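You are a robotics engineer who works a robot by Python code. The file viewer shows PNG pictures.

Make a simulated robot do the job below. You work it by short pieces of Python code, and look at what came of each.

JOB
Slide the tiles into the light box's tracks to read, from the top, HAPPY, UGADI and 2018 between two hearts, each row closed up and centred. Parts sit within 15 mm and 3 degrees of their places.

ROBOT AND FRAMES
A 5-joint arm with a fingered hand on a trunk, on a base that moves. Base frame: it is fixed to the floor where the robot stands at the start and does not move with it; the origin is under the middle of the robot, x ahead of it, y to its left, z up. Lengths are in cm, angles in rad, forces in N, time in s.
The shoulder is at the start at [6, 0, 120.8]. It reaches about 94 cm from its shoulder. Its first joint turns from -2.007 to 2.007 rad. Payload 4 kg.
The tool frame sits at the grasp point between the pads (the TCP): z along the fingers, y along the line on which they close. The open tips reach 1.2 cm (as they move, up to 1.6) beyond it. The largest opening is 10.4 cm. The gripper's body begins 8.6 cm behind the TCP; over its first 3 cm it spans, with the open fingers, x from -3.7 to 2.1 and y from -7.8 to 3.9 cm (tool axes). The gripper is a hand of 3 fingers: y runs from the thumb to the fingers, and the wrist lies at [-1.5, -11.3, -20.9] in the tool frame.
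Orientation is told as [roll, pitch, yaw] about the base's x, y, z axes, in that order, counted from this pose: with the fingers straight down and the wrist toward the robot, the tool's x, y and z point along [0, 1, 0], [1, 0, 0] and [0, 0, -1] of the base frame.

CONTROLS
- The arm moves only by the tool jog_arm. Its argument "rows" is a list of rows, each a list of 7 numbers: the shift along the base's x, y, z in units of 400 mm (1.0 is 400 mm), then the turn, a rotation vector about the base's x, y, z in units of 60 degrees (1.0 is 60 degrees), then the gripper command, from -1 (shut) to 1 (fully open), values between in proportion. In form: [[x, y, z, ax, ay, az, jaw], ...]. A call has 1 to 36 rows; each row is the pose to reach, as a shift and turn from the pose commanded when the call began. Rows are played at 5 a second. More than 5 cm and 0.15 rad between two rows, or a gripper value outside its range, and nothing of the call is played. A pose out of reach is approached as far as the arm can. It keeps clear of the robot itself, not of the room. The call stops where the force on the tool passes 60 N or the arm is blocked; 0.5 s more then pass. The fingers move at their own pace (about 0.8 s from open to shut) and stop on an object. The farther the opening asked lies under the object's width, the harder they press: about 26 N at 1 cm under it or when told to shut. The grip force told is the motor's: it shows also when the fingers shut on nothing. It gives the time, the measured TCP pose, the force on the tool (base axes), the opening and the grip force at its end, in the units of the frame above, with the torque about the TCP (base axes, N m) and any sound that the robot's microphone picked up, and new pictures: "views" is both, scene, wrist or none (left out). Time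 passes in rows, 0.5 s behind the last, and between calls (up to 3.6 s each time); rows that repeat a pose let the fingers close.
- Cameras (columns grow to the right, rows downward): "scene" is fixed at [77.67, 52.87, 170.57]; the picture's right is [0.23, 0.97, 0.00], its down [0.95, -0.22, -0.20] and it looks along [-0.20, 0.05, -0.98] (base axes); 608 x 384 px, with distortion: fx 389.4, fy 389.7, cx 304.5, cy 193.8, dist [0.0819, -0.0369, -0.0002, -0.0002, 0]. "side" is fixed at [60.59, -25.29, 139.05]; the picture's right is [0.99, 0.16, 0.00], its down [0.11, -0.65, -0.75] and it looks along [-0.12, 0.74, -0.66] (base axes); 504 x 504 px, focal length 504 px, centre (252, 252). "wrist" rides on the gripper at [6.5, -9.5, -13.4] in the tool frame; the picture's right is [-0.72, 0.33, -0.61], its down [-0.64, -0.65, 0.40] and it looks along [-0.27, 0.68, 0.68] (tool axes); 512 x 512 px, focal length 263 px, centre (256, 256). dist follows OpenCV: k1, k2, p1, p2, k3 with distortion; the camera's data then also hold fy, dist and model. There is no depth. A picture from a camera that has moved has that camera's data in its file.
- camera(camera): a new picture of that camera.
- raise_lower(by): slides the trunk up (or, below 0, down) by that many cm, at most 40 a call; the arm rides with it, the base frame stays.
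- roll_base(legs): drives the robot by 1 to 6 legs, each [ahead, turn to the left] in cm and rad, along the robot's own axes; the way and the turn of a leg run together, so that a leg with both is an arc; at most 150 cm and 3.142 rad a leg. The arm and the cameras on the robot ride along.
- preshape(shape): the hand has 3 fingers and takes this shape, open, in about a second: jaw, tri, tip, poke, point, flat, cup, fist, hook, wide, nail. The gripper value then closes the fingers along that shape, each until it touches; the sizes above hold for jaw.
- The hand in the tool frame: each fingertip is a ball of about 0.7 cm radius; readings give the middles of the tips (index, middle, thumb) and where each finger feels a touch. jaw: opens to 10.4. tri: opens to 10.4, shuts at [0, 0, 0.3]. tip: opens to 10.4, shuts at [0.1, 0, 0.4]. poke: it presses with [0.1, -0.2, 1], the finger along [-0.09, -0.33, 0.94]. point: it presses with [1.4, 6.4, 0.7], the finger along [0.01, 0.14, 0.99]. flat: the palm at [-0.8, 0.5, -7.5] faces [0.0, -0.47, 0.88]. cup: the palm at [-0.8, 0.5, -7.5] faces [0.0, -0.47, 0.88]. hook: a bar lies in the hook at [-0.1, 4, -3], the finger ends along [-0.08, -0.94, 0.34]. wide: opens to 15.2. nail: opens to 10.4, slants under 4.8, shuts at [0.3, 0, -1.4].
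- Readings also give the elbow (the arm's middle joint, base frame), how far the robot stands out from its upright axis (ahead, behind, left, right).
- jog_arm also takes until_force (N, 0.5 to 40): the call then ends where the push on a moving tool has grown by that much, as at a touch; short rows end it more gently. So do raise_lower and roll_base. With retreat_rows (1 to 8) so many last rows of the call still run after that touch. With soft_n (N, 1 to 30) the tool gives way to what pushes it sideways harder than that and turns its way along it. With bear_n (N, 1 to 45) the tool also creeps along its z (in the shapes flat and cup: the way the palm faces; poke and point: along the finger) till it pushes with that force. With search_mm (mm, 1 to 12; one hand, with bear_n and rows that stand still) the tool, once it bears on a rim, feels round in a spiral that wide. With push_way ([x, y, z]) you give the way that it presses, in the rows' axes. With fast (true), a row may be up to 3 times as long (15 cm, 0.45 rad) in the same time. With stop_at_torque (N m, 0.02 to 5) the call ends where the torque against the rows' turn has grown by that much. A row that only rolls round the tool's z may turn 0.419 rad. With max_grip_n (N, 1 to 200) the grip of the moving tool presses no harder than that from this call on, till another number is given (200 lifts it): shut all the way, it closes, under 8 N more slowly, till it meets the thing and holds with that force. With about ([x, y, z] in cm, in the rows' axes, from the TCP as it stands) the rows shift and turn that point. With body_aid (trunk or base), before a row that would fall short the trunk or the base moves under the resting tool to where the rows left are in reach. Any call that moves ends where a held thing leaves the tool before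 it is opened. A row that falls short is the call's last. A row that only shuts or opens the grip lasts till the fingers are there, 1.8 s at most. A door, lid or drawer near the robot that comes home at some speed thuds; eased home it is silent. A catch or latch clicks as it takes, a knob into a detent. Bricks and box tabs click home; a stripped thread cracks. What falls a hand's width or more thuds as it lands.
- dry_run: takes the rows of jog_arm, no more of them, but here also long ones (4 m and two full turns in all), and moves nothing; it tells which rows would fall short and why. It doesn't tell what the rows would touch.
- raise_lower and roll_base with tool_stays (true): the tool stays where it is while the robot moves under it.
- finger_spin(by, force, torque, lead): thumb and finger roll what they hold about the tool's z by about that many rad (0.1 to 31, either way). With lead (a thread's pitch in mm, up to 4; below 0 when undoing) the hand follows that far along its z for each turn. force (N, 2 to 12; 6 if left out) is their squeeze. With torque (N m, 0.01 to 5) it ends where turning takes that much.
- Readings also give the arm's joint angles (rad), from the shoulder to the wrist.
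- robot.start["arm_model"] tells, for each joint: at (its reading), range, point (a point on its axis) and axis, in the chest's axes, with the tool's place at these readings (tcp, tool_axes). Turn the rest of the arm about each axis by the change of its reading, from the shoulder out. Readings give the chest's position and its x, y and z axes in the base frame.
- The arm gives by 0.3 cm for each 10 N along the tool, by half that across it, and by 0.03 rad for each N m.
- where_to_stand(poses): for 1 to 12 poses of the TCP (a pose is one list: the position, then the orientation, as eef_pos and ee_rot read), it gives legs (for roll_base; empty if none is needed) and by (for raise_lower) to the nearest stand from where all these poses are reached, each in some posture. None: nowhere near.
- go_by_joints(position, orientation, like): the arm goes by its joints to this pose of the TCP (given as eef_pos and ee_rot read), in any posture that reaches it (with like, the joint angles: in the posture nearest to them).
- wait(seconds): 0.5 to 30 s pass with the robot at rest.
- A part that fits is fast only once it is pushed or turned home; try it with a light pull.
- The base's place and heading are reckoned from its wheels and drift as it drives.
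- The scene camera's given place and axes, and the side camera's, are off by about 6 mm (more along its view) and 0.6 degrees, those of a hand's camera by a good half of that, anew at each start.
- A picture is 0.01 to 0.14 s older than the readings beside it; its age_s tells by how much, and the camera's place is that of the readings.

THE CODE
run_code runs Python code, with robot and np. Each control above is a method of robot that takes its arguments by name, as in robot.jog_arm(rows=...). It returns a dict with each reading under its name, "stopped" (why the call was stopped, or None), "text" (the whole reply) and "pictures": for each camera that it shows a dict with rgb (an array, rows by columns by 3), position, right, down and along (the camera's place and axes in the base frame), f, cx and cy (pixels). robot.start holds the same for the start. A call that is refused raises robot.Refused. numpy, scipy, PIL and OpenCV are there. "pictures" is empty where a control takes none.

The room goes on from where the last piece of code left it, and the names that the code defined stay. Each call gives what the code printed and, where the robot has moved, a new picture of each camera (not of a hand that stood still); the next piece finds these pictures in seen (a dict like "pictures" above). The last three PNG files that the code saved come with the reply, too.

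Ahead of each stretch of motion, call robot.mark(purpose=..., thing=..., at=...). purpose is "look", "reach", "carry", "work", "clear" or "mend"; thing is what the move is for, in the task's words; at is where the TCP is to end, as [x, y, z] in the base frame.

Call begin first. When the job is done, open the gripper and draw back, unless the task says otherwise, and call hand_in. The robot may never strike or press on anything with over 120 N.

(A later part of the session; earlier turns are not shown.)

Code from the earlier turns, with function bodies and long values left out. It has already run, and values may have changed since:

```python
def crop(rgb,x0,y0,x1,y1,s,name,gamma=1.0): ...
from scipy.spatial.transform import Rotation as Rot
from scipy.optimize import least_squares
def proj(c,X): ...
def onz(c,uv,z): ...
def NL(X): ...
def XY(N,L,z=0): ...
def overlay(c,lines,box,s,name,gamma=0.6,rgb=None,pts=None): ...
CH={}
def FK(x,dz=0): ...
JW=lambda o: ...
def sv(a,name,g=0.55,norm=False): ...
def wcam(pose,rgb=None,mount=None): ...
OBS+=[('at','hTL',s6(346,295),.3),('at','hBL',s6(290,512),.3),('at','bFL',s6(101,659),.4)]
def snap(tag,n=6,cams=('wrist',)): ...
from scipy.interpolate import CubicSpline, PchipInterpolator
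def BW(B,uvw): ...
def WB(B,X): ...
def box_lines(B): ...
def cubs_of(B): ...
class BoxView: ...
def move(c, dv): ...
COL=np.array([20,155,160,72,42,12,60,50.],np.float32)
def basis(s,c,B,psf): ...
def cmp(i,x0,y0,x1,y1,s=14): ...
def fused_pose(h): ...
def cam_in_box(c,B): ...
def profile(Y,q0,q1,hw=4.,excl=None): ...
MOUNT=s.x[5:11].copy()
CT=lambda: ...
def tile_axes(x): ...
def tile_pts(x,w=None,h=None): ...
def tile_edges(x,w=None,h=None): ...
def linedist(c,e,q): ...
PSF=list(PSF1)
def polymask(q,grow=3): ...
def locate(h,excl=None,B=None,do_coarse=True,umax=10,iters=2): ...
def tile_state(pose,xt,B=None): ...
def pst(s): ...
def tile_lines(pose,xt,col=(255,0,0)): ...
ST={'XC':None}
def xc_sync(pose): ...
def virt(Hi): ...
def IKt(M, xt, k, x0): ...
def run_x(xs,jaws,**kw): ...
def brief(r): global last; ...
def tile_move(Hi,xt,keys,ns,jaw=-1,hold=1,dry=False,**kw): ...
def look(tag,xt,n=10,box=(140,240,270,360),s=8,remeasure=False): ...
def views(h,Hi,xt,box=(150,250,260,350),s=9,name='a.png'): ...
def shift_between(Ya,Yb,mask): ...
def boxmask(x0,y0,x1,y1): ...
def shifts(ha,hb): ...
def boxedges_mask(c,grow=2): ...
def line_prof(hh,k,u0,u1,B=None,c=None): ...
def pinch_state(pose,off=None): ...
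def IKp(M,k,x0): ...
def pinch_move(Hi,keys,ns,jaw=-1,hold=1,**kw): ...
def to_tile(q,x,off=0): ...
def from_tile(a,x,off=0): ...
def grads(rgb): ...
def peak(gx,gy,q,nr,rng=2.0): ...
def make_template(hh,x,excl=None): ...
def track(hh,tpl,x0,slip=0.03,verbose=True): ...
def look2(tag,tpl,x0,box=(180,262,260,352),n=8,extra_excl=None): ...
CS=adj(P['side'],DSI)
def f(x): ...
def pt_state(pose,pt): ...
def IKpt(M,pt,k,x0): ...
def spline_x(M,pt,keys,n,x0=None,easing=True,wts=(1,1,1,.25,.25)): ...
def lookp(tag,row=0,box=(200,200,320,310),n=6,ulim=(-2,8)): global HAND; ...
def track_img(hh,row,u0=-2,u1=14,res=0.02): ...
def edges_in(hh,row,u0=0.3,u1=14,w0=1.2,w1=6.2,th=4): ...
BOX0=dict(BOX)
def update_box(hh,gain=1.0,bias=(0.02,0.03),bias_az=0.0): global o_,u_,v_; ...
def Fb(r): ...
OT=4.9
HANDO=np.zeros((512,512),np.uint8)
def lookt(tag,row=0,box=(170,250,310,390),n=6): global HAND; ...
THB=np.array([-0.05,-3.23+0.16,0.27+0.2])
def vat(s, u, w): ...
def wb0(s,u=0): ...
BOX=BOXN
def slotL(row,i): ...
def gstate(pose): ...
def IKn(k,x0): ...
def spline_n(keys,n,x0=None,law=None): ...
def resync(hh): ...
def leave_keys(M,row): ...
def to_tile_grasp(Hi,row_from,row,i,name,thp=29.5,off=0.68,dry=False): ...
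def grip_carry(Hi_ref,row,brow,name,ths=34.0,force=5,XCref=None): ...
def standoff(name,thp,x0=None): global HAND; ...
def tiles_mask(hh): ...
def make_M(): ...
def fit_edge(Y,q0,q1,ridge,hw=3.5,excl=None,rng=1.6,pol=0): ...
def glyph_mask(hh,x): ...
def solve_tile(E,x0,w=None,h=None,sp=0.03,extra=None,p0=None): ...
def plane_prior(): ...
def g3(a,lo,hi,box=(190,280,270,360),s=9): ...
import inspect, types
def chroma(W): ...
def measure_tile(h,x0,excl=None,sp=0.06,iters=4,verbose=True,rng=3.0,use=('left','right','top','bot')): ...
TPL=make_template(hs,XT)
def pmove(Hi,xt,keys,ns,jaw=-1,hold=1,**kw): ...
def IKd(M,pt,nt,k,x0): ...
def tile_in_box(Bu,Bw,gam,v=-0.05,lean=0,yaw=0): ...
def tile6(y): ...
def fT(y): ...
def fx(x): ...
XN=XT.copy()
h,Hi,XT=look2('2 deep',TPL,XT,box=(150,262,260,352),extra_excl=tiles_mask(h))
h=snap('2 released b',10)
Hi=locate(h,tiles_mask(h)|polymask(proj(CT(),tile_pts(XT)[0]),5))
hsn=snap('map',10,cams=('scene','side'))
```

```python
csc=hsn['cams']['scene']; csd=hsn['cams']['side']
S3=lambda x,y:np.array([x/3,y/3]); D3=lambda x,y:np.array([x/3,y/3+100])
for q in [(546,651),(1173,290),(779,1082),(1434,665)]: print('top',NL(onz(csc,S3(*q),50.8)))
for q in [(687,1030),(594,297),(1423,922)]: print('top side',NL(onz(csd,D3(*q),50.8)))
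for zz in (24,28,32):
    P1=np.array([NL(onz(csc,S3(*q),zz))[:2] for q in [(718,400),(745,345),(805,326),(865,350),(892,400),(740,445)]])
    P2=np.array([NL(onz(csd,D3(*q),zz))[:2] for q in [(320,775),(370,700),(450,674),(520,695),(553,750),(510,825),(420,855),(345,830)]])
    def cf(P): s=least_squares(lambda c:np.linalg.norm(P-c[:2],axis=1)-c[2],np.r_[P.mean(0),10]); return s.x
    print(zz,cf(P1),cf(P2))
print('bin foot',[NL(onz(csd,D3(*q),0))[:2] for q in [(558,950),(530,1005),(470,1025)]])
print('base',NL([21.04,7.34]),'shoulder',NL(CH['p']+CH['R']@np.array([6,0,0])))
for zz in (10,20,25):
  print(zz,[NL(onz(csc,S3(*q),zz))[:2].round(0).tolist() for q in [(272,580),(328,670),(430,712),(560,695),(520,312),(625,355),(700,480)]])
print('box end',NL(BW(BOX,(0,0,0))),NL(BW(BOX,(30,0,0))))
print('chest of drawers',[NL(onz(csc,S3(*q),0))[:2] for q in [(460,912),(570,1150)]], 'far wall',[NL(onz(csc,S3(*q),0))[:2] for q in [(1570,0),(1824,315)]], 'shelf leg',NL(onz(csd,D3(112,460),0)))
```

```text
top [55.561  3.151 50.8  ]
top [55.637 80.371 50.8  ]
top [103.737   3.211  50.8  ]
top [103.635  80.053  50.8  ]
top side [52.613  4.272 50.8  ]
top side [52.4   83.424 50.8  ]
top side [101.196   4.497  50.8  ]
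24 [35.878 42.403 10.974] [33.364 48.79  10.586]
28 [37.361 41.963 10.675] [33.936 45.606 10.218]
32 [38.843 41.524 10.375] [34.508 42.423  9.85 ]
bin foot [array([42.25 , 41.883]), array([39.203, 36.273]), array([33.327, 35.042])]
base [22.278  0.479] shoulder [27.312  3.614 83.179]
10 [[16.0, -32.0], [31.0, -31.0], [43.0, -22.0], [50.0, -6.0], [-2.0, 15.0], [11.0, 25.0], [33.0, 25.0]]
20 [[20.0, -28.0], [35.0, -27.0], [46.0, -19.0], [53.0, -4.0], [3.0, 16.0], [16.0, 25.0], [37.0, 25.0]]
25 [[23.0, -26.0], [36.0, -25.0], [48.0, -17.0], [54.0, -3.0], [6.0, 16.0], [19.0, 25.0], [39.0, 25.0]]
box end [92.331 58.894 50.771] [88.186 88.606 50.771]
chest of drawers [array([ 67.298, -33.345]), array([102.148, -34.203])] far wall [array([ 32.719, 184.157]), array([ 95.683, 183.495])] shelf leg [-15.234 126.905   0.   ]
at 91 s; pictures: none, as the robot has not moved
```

```python
print(OT,THB)
M=virt(Hi); xs=spline_x(M,THB,[(-0.5,-2.6,6.0,36,0),(-0.35,-1.6,5.5,46,0),(-0.25,-1.2,5.3,48,0)],7)
for x in xs:
    p,R=M(x); print(pt_state(M(x),THB),WB(BOX,p+R@np.array([0,3.1,0.45])))
robot.mark(purpose='mend',thing='tile 2',at=[float(v) for v in FK(xs[-1])[0]])
run_x(xs+xs[-1:],JW(OT))
h,Hi=lookt('2 thumb near',0,n=10)
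```

```text
4.9 [-0.05 -3.07  0.47]
[-0.62  -3.085  6.092 31.757 -0.405 -6.207] [-1.256  3.053  6.091]
[-0.545 -2.804  6.047 34.163 -0.097 -7.921] [-1.366  3.311  6.081]
[ -0.471  -2.431   5.946  37.7    -0.    -10.411] [-1.559  3.643  5.993]
[ -0.423  -2.073   5.765  41.772   0.    -13.005] [-1.788  3.945  5.813]
[ -0.369  -1.706   5.555  45.237   0.    -14.965] [-1.942  4.26   5.604]
[ -0.29   -1.352   5.376  47.32    0.    -16.053] [-1.978  4.582  5.426]
[ -0.25   -1.2     5.3    48.      0.    -16.395] [-1.974  4.724  5.351]
t 92.8 stop None F [0.6, -0.3, -0.4] T [0.03, 0.02, 0.04] open 4.63 0.0 tips [[-0.01, 3.05, 0.38], [-0.9, -0.32, -4.75], [0.07, -3.23, 0.29]] {}
locate: rms 5.8 pinch in box [-1.079  1.695  5.316] img-fused [ 0.02  -0.035 -0.004] rot [ 0.167 -0.165 -0.09 ]
thumb [ -0.274  -1.3     5.182  47.815  -0.198 -16.217] F [-0.532  0.408 -0.4  ]
[(np.float64(4.01), 4.6), (np.float64(4.61), 28.9)]
at 93 s; pictures: scene, wrist, side, a.png, b.png
```

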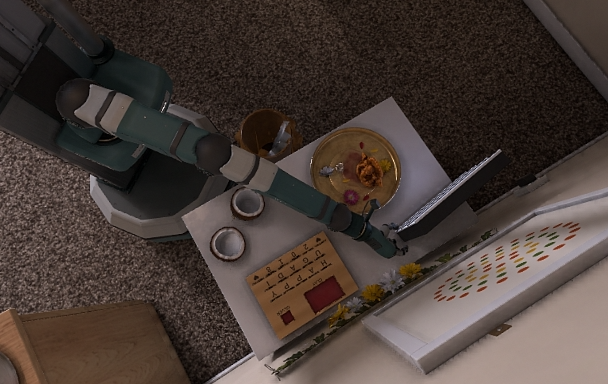

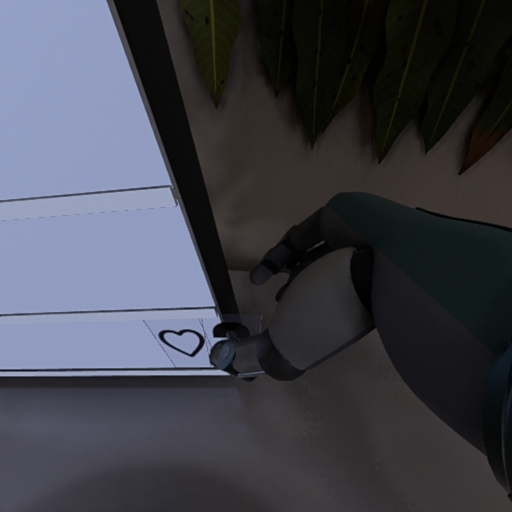

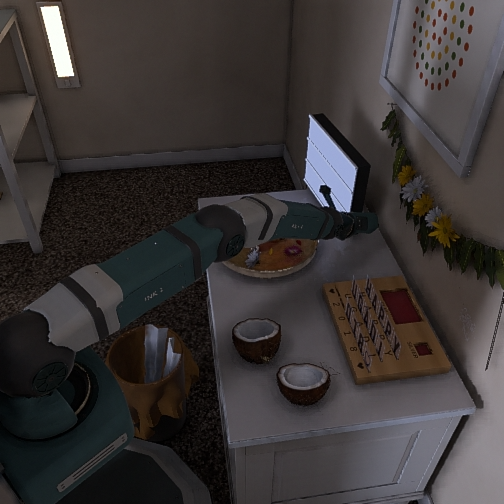

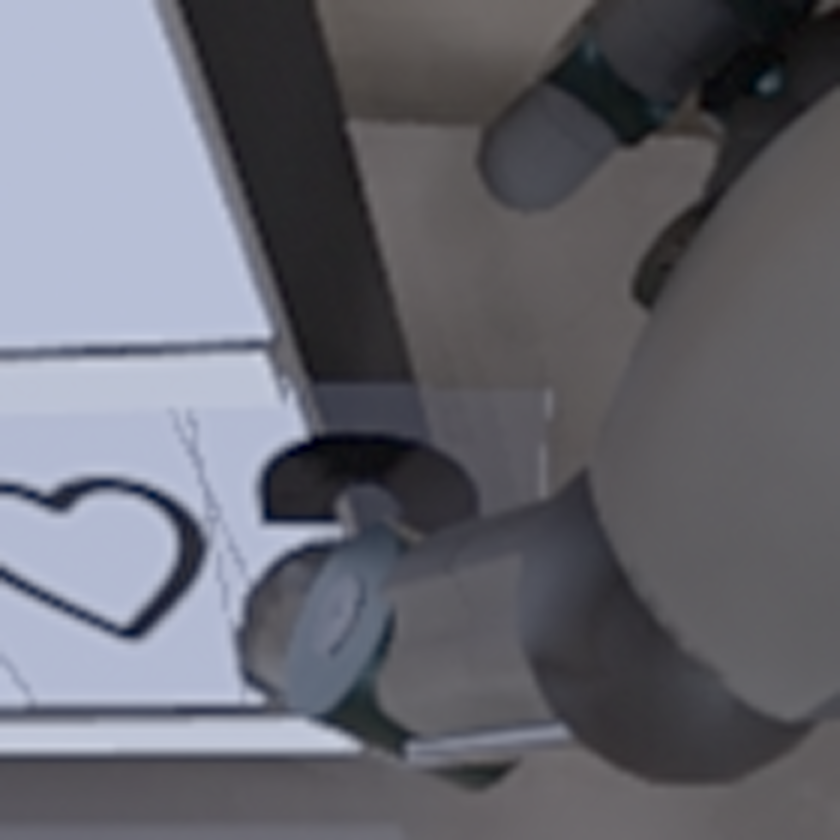

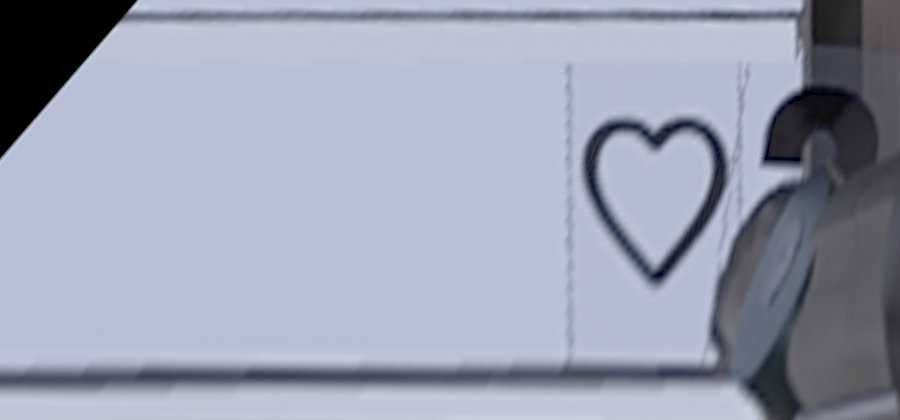

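```python
M=virt(Hi)
xs=spline_x(M,THB,[(-0.12,-0.78,5.15,48,0)],3,easing=False); xs+=spline_x(M,THB,[(0.8,-0.78,5.12,48,0)],4,x0=xs[-1],easing=False)
robot.mark(purpose='work',thing='tile 2',at=[float(v) for v in FK(xs[-1])[0]])
run_x(xs+xs[-1:],JW(OT))
h,Hi=lookt('2 thumb 1',0,n=10)
```

```text
t 94.4 stop None F [-1.0, -0.3, 0.5] T [-0.01, 0.01, 0.01] open 4.69 0.0 tips [[-0.01, 3.05, 0.38], [-0.9, -0.32, -4.75], [0.07, -3.23, 0.29]] {}
locate: rms 6.9 pinch in box [0.022 2.196 5.34 ] img-fused [ 0.009 -0.006  0.024] rot [ 0.141 -0.193 -0.12 ]
thumb [  0.813  -0.802   5.2    48.248  -0.092 -15.933] F [ 0.168 -1.03   0.5  ]
[(np.float64(4.61), 30.2)]
at 94 s; pictures: scene, wrist, side, a.png, b.png
```

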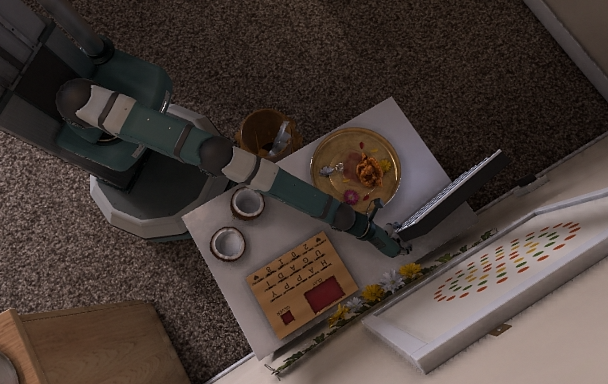

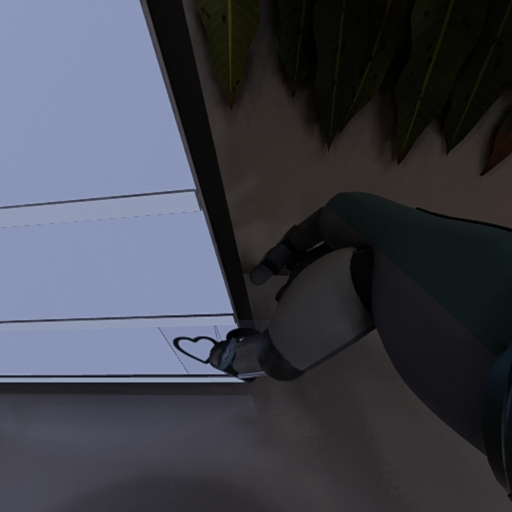

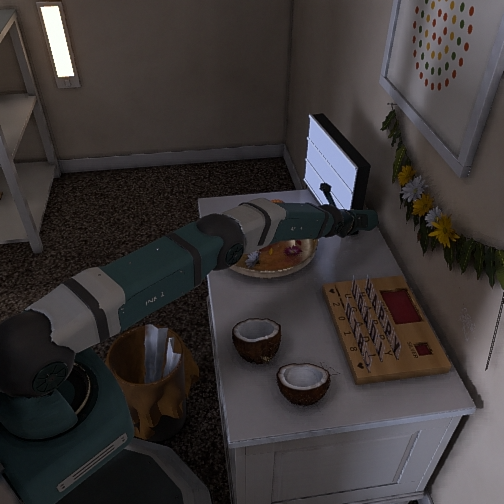

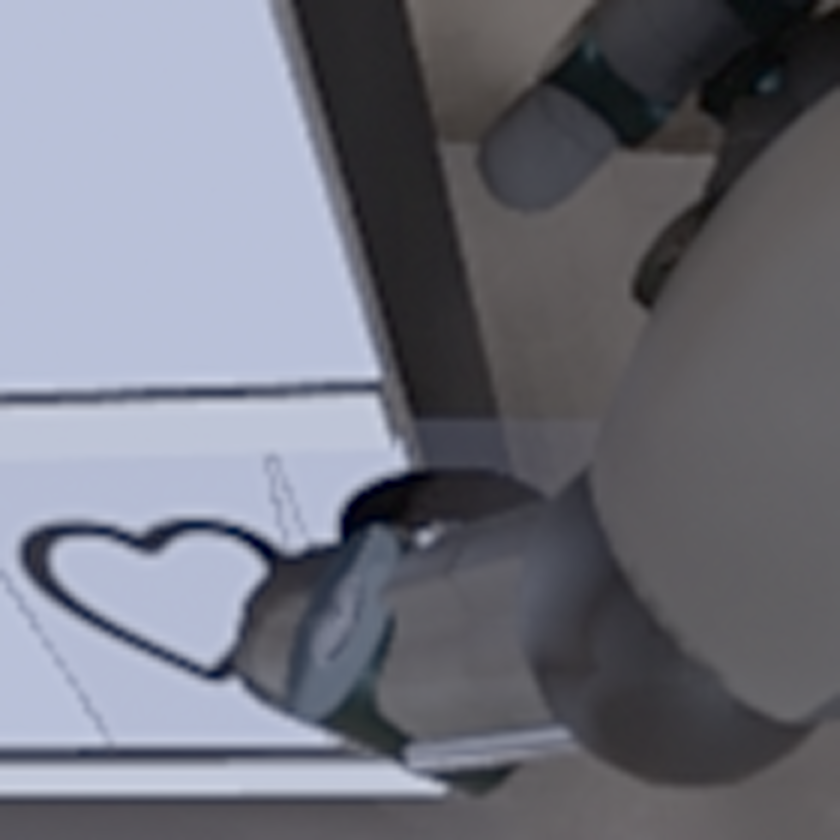

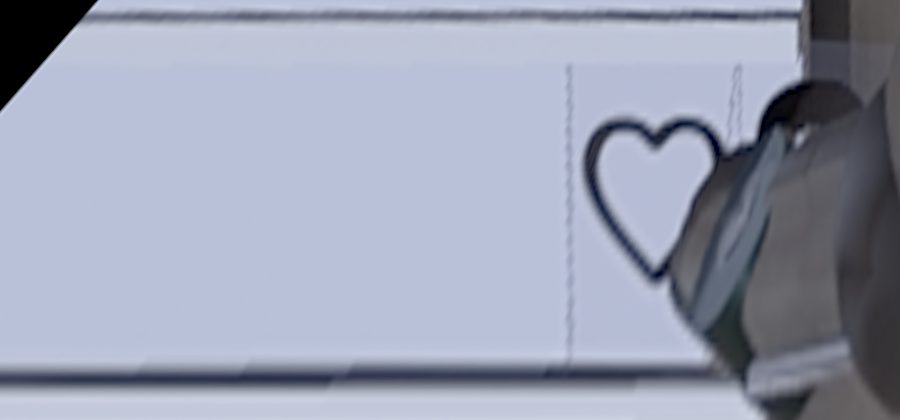

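```python
M=virt(Hi)
xs=spline_x(M,THB,[(0.85,-0.66,5.15,48,0)],1,easing=False); xs+=spline_x(M,THB,[(1.55,-0.66,5.1,48,0)],3,x0=xs[-1],easing=False)
run_x(xs+xs[-1:]*2,JW(OT))
h,Hi=lookt('2 thumb 2',0,n=10)
```

```text
t 95.7 stop None F [-0.9, -0.8, 0.5] T [-0.01, 0.01, 0.01] open 4.8 0.0 tips [[-0.01, 3.05, 0.38], [-0.9, -0.32, -4.75], [0.0, -3.22, 0.28]] {'mean force': [-0.69, -0.61, -0.07], 'touch': [None, None, [0.15, -2.6, 0.47]]}
locate: rms 7.3 pinch in box [0.801 2.171 5.276] img-fused [-0.003 -0.22  -0.017] rot [ 0.135 -0.217 -0.495]
thumb [  1.583  -0.83    5.133  47.886  -0.036 -15.786] F [-0.247 -0.887 -0.07 ]
[(np.float64(3.37), 4.9), (np.float64(4.05), 4.3), (np.float64(4.65), 29.1)]
at 96 s; pictures: scene, wrist, side, a.png, b.png
```

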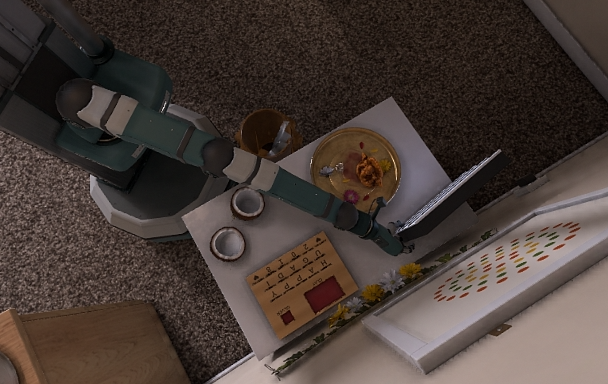

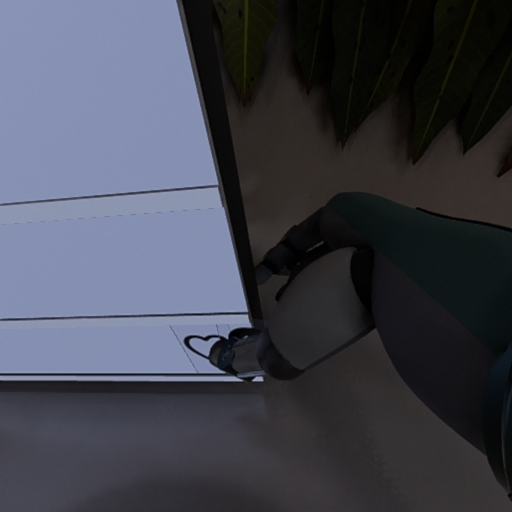

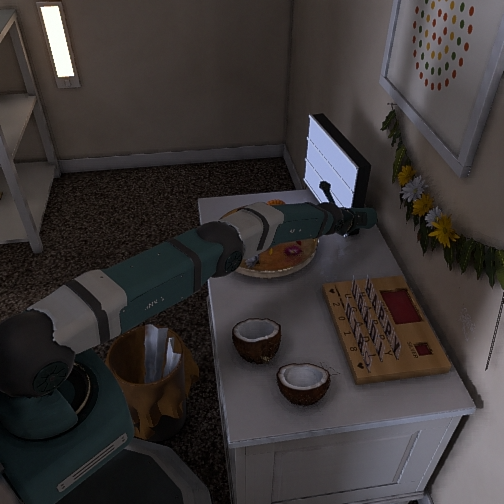

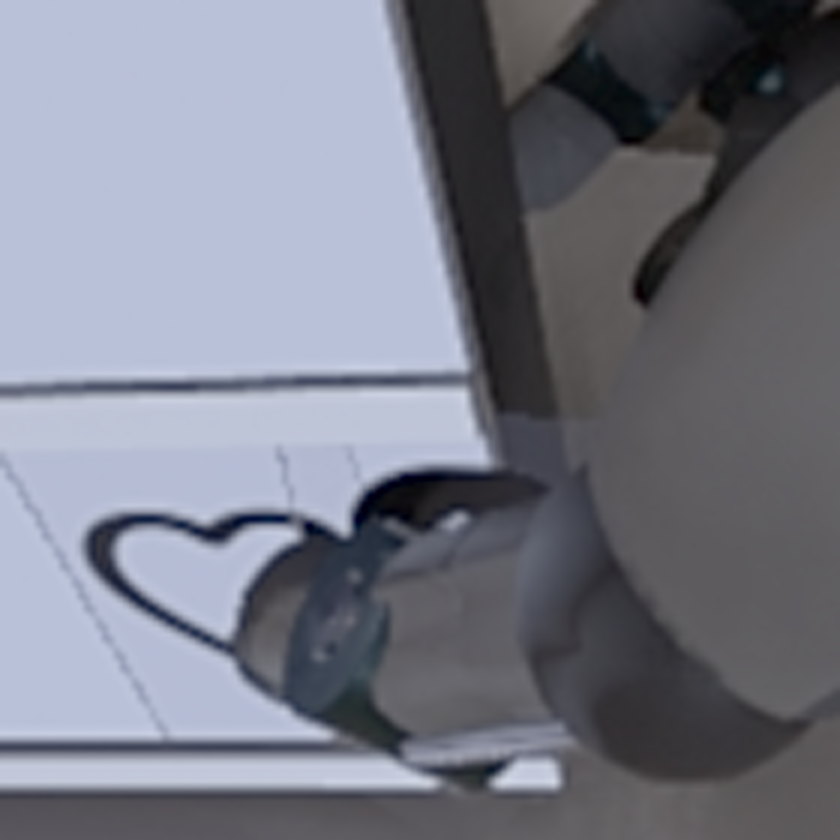

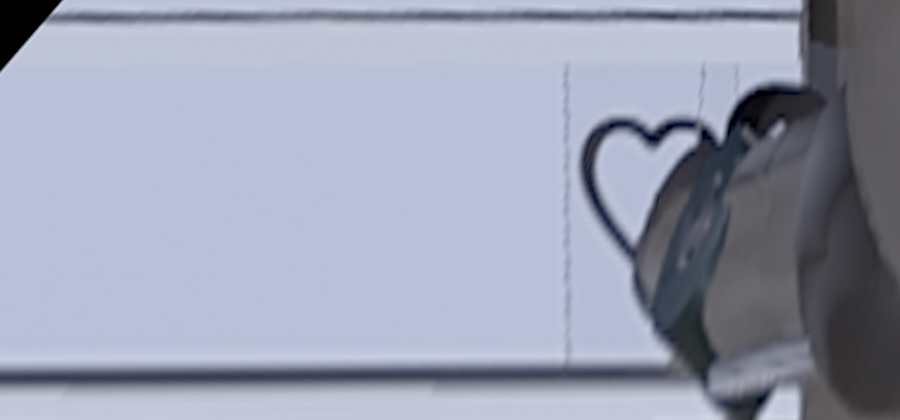

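```python
Hi=update_box(h)
def itip(o): return np.array([0.02,0.50+0.535*min(o,10),0.42-0.017*o])
def hand_spheres(o):
    it=itip(o); tt=np.array([0,-0.66-0.52*min(o,10),0.3]); k=1-o/12; mi=np.array([0.3,2.8,-8.5]); tb=np.array([0.3,-3.3,-9.5])
    S_=[(it,.75,'itip'),(mi+.78*(it-mi)+[0,.7*k,0],.85,'iDIP'),(mi+.5*(it-mi)+[0,1.2*k,0],1.0,'iPIP'),(mi+.25*(it-mi)+[0,.6*k,0],1.1,'iprox'),(mi,1.3,'iMCP'),
        (tt,.78,'ttip'),(tb+.75*(tt-tb)+[0,-.6,0],1.0,'tIP'),(tb+.45*(tt-tb)+[0,-.8,0],1.7,'tMCP'),(tb,2.3,'tbase'),([-1.6,3.1,-4.3],1.0,'mPIP'),([-1.2,.3,-3.3],.9,'mDIP'),
        ([-.8,-5,-10.1],2.9,'body'),([-.8,-2,-10.1],2.9,'body'),([-.8,1,-10.1],2.9,'body'),([-1,-6,-14],4,'body2'),([-1.5,-11.3,-20.9],4.5,'wrist'),([6.5,-9.5,-13.4],2.2,'cam')]
    return np.array([s[0] for s in S_],float),np.array([s[1] for s in S_]),[s[2] for s in S_]
def dbox(P,lo,hi): d=np.maximum(np.maximum(np.array(lo)-P,P-np.array(hi)),0); return np.linalg.norm(d,axis=1)
def dcyl(P,c,r,hh): return np.hypot(np.maximum(np.linalg.norm(P[:,:2]-c,axis=1)-r,0),np.maximum(P[:,2]-hh,0))
def clearance(pose,o,row=None,skip=(),ue=-1.6):
    p,R=pose; C,r,nm=hand_spheres(o); X=p+C@R.T; P=WB(BOX,X); P0=WB(BOX0,X); Pn=np.array([NL(x) for x in X])
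    D={'table':P[:,2],'panel':dbox(P,(-0.1,-0.1,0),(30,4,22.3)),'plate':dcyl(P0,(3.7,-22.45),14.3,4.3),'ganesha':dcyl(P0,(6.5,-18),5.5,12),
       'flower':np.linalg.norm(P0-[-9.7,7.3,24.8],axis=1)-2.7,'leaves':np.maximum(100.5-Pn[:,0],0),'board':dbox(Pn,(79,11,50),(101,41,53.6)),'btiles':dbox(Pn,(83,13.5,50),(90.5,38.6,58.7))}
    D['lips']=np.min([dbox(P,(-0.1,-0.33,7.16*k),(30,0,0.8+7.16*k)) for k in range(4)],0)
    if row is not None: D['tile']=dbox(P,(ue,-0.25,0.6+7.16*row),(0,0,7.4+7.16*row))
    out=[]
    for k,d in D.items():
        d=d-r; d=np.array([9e9 if (k,n_) in skip else v for v,n_ in zip(d,nm)]); i=int(np.argmin(d)); out.append((round(float(d[i]),2),k,nm[i]))
    return sorted(out)
RAX=np.array([0,0.6018,0.7987])
def rstate(M,x,o):
    p,R=M(x); return np.r_[WB(BOX,p+R@itip(o)),np.degrees(np.arcsin(-(R@RAX)[2])),np.degrees(x[4]),o]
def IKr(M,k,x0):
    s=least_squares(lambda x:(rstate(M,x,k[5])[:5]-k[:5])*[1,1,1,.2,.2],x0,bounds=([-1.95,-0.31,0.25,-2.0,-3],[1.95,2.7,2.56,2.0,3])); assert np.linalg.norm(s.fun)<0.01,(k,s.fun); return s.x
def timed(fun,nd=60,vmax=3.5,wmax=0.135,ramp=3,M=None,end_ramp=None):
    # fun(s,xprev)->(x,o); rows at nearly constant pace with soft ends
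    ss=np.linspace(0,1,nd+1); X=[ST['XC']]; 
    for s_ in ss[1:]: X.append(fun(s_,X[-1])[0])
    PP_=[FK(x) for x in X]; c=np.r_[0,np.cumsum([max(np.linalg.norm(b[0]-a[0])/vmax,np.linalg.norm(Rot.from_matrix(b[1]@a[1].T).as_rotvec())/wmax) for a,b in zip(PP_[:-1],PP_[1:])])]
    er=ramp if end_ramp is None else end_ramp; n=int(np.ceil(c[-1]+ramp/2+er/2)); t=np.arange(n)+.5; vv_=np.minimum(1,np.minimum(t/max(ramp,1e-3),(n-t)/max(er,1e-3))); cc=np.cumsum(vv_)/vv_.sum()*c[-1]
    xs=[];os_=[];x=ST['XC']
    for s_ in np.interp(cc,c,ss): x,o=fun(s_,x); xs.append(x); os_.append(o)
    return xs,os_
def roll_path(M,keys,o0,**kw):
    K=np.array([rstate(M,ST['XC'],o0)]+[np.array(k,float) for k in keys]); dd=np.linalg.norm(np.diff(K*(1,1,1,.15,.15,0.2),axis=0),axis=1)+1e-6; s=np.r_[0,np.cumsum(dd)]/dd.sum(); sp_=PchipInterpolator(s,K)
    return timed(lambda s_,x:(IKr(M,sp_(s_),x),float(sp_(s_)[5])),**kw)
NT=np.array([-0.76,0.15,0.63]); NT/=np.linalg.norm(NT)
M=virt(Hi); print(rstate(M,ST['XC'],4.9))
xd,e=IKd(M,itip(10.4),NT,np.array([3.2,-1.4,4.3]),np.array([0,1.3,0.8,0.2,-1.0])); kd=rstate(M,xd,10.4); print(kd,e)
k0=rstate(M,ST['XC'],4.9)
keys=[(k0[0]-0.3,k0[1]+0.5,k0[2],k0[3],k0[4],5.9),(-3.0,4.6,6.2,k0[3]+1,k0[4]-10,6.5),(-3.8,0.8,7.2,k0[3]+5,k0[4]-45,8),(-2.2,-2.5,6.5,kd[3],k0[4]-90,10),(1.6,-2.4,4.9,kd[3],kd[4]+10,10.4),kd]
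xs,os_=roll_path(M,keys,4.9)
for x,o_r in zip(xs,os_): print(rstate(M,x,o_r).round(1),clearance(M(x),o_r,0,ue=-1.3)[:3])
```

```text
box now: shift [1.321 0.31 ] az 26.44
[-0.152  5.114  5.27  32.411 61.736  4.9  ]
[  3.2    -1.4     4.3    44.897 -65.975  10.4  ] 1.8314761462124833e-10
[-0.8  5.6  5.3 32.5 61.3  6.1] [(0.85, 'panel', 'ttip'), (1.12, 'tile', 'ttip'), (1.36, 'lips', 'tIP')]
[-2.1  5.2  5.7 32.8 57.4  6.3] [(1.37, 'tile', 'ttip'), (1.53, 'panel', 'ttip'), (1.73, 'leaves', 'iDIP')]
[-3.   4.5  6.2 33.5 51.1  6.5] [(2.24, 'leaves', 'itip'), (2.24, 'panel', 'itip'), (2.33, 'tile', 'ttip')]
[-3.4  3.7  6.6 34.2 43.8  6.9] [(2.51, 'panel', 'itip'), (3.0, 'leaves', 'itip'), (3.5, 'tile', 'itip')]
[-3.6  2.9  6.8 35.  36.5  7.2] [(2.72, 'panel', 'itip'), (2.91, 'tile', 'itip'), (3.07, 'plate', 'ttip')]
[-3.7  2.1  7.  35.9 29.3  7.5] [(2.42, 'tile', 'itip'), (2.44, 'plate', 'ttip'), (2.86, 'panel', 'itip')]
[-3.8  1.3  7.2 36.7 22.1  7.8] [(2.04, 'plate', 'ttip'), (2.05, 'tile', 'itip'), (2.93, 'panel', 'itip')]
[-3.8  0.6  7.2 37.7 14.9  8.1] [(1.82, 'tile', 'itip'), (1.87, 'plate', 'ttip'), (2.95, 'panel', 'itip')]
[-3.7 -0.   7.2 38.9  7.8  8.4] [(1.66, 'tile', 'itip'), (1.85, 'plate', 'ttip'), (2.86, 'lips', 'itip')]
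[-3.5 -0.7  7.1 40.4  0.7  8.8] [(1.54, 'tile', 'itip'), (1.98, 'plate', 'ttip'), (2.71, 'lips', 'itip')]
[-3.3 -1.3  7.  41.9 -6.3  9.1] [(1.53, 'tile', 'itip'), (2.28, 'plate', 'ttip'), (2.62, 'lips', 'itip')]
[ -3.   -1.9   6.9  43.3 -13.3   9.5] [(1.62, 'tile', 'itip'), (2.56, 'lips', 'itip'), (2.67, 'panel', 'itip')]
[ -2.7  -2.3   6.7  44.4 -20.4   9.8] [(1.71, 'tile', 'itip'), (2.51, 'lips', 'itip'), (2.62, 'panel', 'itip')]
[ -2.2  -2.5   6.5  44.9 -27.6  10. ] [(1.69, 'tile', 'itip'), (2.37, 'lips', 'itip'), (2.47, 'panel', 'itip')]
[ -1.6  -2.5   6.3  44.9 -34.7  10.1] [(1.52, 'tile', 'itip'), (2.05, 'lips', 'itip'), (2.1, 'panel', 'itip')]
[ -0.7  -2.5   5.9  44.9 -41.6  10.3] [(1.48, 'tile', 'itip'), (1.71, 'panel', 'itip'), (1.84, 'lips', 'itip')]
[  0.4  -2.5   5.4  44.9 -48.5  10.4] [(1.49, 'tile', 'itip'), (1.6, 'panel', 'itip'), (2.01, 'lips', 'itip')]
[  1.5  -2.4   4.9  44.9 -55.4  10.4] [(1.55, 'panel', 'itip'), (1.88, 'tile', 'itip'), (2.29, 'lips', 'itip')]
[  2.4  -2.    4.6  44.9 -61.2  10.4] [(1.18, 'panel', 'itip'), (2.26, 'tile', 'itip'), (2.34, 'lips', 'iDIP')]
[  3.   -1.6   4.4  44.9 -64.8  10.4] [(0.71, 'panel', 'itip'), (2.03, 'lips', 'iDIP'), (2.53, 'tile', 'itip')]
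[  3.2  -1.4   4.3  44.9 -66.   10.4] [(0.55, 'panel', 'itip'), (1.93, 'lips', 'iDIP'), (2.65, 'tile', 'itip')]
at 96 s; pictures: none, as the robot has not moved
```

```python
robot.mark(purpose='reach',thing='left heart',at=[float(v) for v in FK(xs[-1])[0]])
run_x([ST['XC']]+xs+xs[-1:],[JW(5.9)]+[JW(o) for o in os_]+[1.0])
h=snap('index near',12); print(rstate(lambda x:fused_pose(h),ST['XC'],10.4))
c=wcam(fused_pose(h),h['w']['rgb'],MOUNT); overlay(c,box_lines(BOX),(0,0,512,512),3,'a.png',0.6)
```

```text
t 101.1 stop None F [0.0, -0.3, -0.3] T [-0.03, 0.0, 0.0] open 10.35 0.1 tips [[-0.02, 5.79, 0.25], [-0.9, -0.32, -4.75], [0.02, -5.87, 0.21]] {}
[  3.266  -1.458   4.37   44.54  -65.975  10.4  ]
at 101 s; pictures: scene, wrist, side, a.png
```

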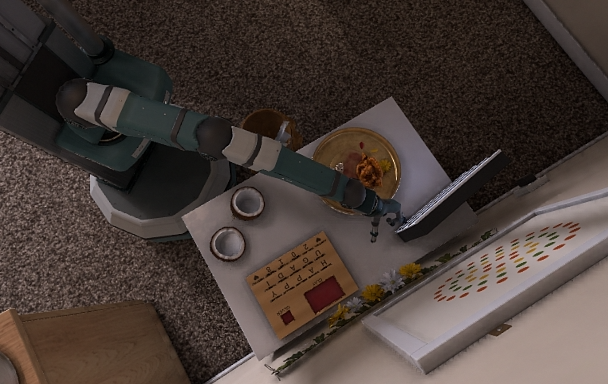

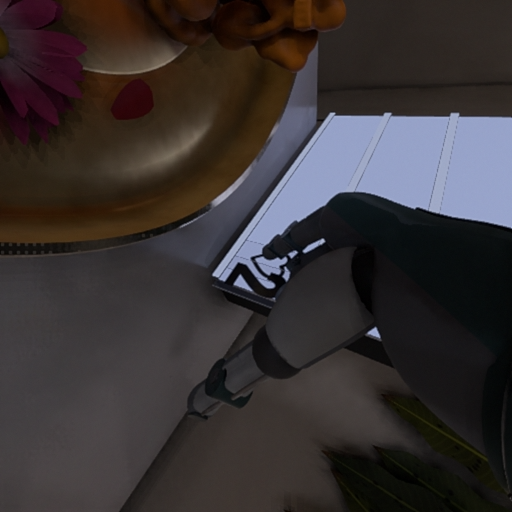

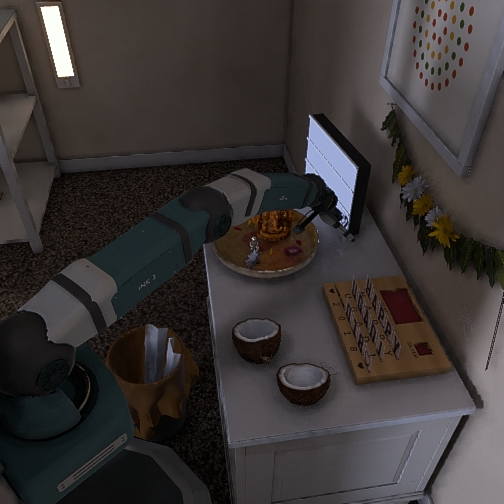

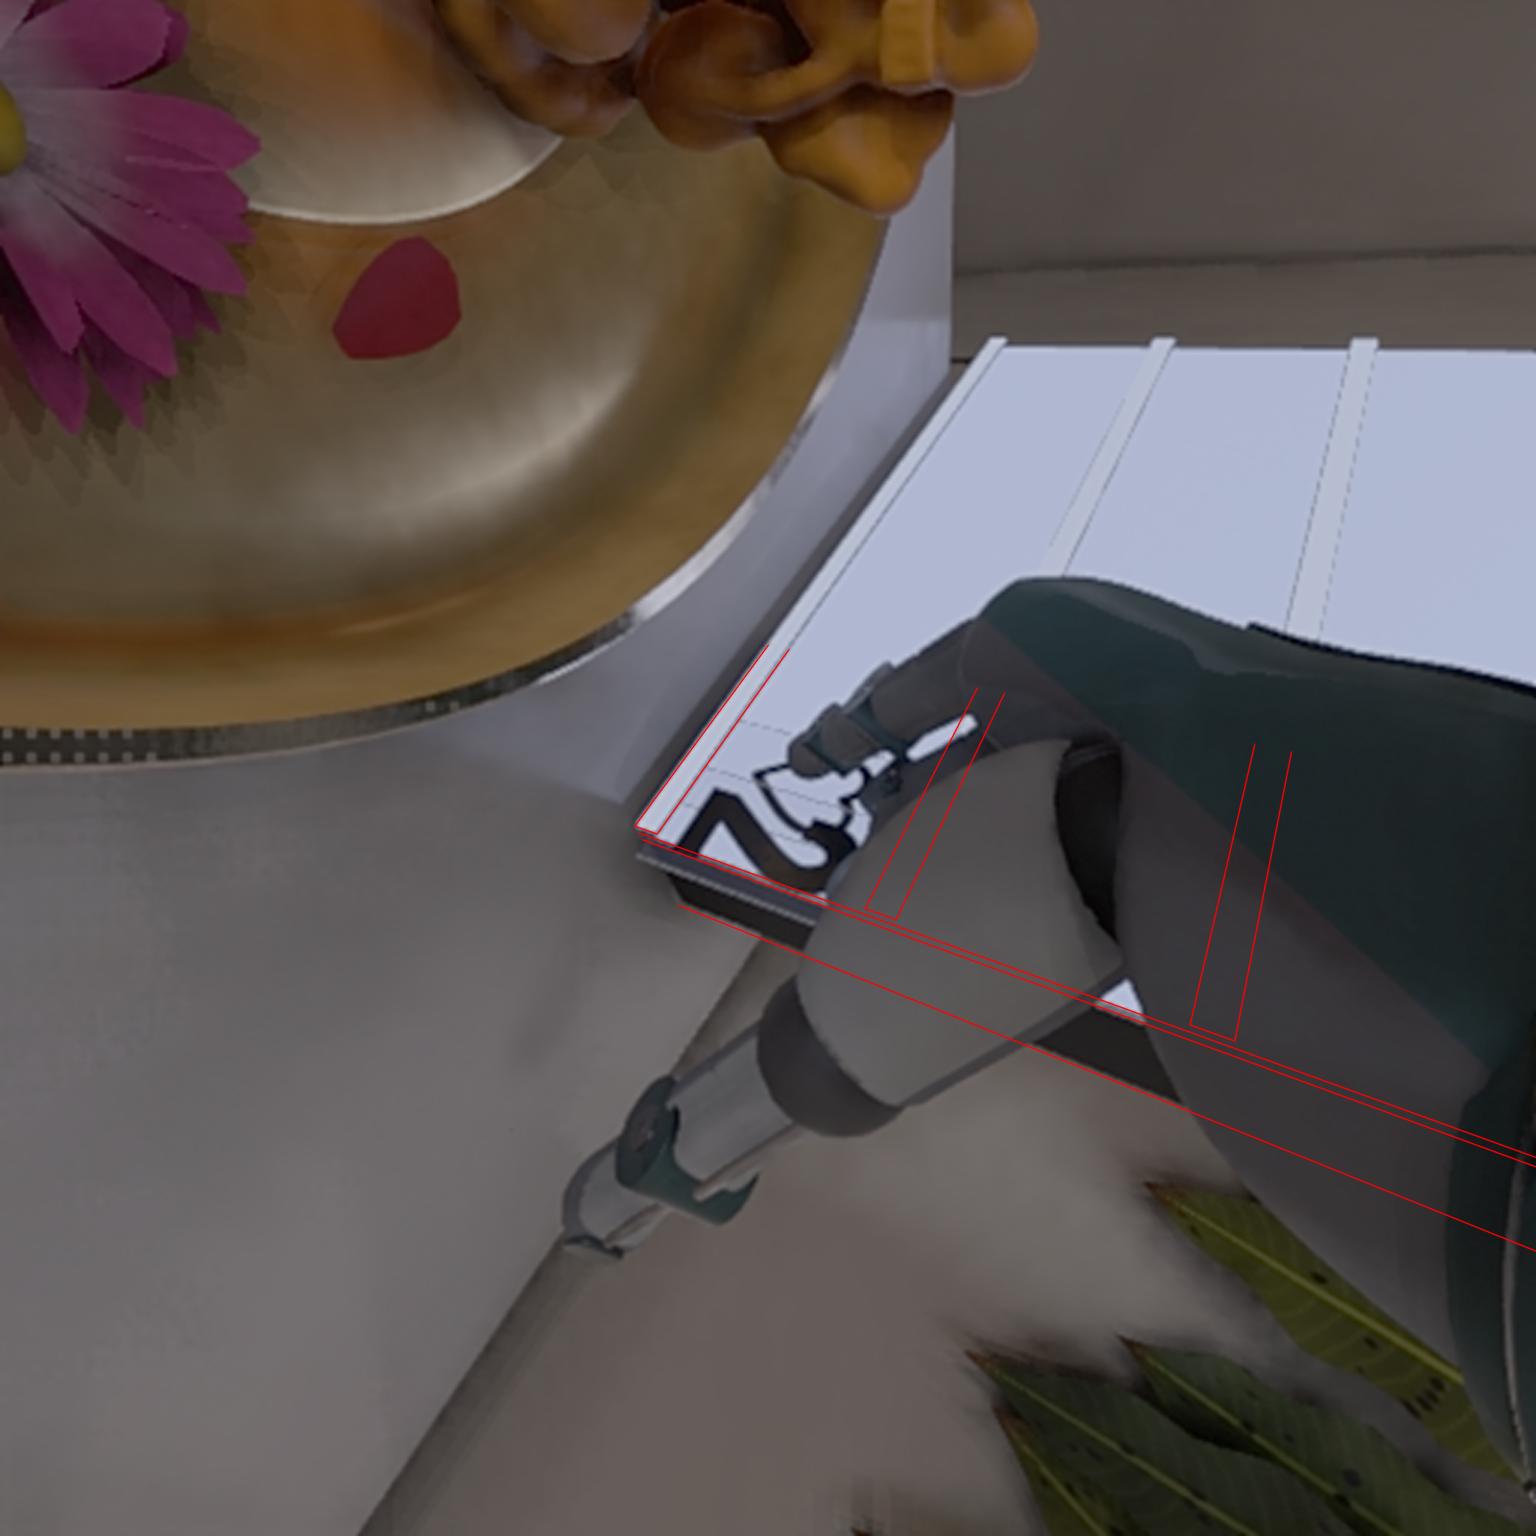

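```python
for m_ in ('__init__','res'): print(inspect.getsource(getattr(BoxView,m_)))
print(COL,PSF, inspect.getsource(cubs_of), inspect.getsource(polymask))
HP=np.array([(782,755),(800,722),(832,700),(880,660),(965,612),(1000,580),(1045,568),(1100,574),(1240,620),(1255,618),(1330,638),(1536,680),(1536,1536),(1440,1536),(1440,1400),(1300,1270),(1200,1150),(1135,1010),(1120,985),(905,1115),(850,1142),(805,1130),(760,1180),(735,1230),(665,1215),(620,1265),(560,1250),(555,1190),(620,1120),(655,1070),(750,1020),(790,970),(800,920),(835,865),(835,800),(790,782)])/3
HANDW=polymask(HP,2).astype(HANDO.dtype); print(HANDO.dtype,HANDO.max(),HANDW.max())
HAND=HANDW
ex=tiles_mask(h); 
for um in (10,30):
    Hi=locate(h,ex,umax=um,do_coarse=False,iters=3); print(rstate(lambda x:Hi,ST['XC'],10.4))
def box_lines_full(B):
    L=[]
    for k in range(4):
        L.append((BW(B,[(0,-0.31,7.16*k),(30,-0.31,7.16*k),(30,-0.31,7.16*k+0.8),(0,-0.31,7.16*k+0.8),(0,-0.31,7.16*k)]),(255,0,0)))
    return L
overlay(h['wi'],box_lines_full(BOX),(200,100,512,330),6,'a.png',0.6); sv(track_img(h,0,-2,16),'b.png')
```

```text
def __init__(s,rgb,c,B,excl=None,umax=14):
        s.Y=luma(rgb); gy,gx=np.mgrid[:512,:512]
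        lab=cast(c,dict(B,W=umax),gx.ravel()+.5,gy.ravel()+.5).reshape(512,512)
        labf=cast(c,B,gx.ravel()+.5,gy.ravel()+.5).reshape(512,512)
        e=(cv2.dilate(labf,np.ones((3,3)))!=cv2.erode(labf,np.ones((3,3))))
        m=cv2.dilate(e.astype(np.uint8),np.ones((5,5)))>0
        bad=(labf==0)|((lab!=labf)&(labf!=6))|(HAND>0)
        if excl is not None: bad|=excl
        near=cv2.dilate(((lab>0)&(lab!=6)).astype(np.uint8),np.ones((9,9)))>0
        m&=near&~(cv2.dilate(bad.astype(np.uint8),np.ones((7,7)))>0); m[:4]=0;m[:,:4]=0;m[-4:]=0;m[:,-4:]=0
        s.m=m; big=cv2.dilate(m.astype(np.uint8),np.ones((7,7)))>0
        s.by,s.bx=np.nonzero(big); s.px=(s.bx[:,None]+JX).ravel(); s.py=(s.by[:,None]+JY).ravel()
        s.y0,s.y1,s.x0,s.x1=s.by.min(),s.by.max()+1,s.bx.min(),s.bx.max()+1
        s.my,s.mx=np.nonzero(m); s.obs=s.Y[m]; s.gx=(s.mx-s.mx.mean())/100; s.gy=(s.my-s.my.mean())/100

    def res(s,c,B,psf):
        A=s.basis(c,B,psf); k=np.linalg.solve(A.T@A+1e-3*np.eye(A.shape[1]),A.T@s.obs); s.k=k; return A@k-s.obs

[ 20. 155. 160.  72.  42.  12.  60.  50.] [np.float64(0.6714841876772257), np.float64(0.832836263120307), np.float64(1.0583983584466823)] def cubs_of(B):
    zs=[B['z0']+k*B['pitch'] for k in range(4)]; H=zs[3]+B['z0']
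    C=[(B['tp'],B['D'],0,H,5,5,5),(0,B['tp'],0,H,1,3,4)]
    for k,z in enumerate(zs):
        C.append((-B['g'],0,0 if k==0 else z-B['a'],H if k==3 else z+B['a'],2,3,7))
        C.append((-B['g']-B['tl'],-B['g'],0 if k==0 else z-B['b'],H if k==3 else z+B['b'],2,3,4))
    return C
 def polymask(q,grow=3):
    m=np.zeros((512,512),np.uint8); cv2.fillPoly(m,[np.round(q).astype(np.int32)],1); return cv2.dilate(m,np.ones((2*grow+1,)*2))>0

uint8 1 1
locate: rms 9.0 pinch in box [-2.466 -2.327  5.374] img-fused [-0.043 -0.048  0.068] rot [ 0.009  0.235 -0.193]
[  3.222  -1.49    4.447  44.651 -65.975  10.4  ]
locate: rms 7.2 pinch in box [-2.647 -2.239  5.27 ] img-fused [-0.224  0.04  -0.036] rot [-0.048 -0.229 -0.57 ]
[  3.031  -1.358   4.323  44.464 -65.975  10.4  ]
at 101 s; pictures: a.png, b.png
```

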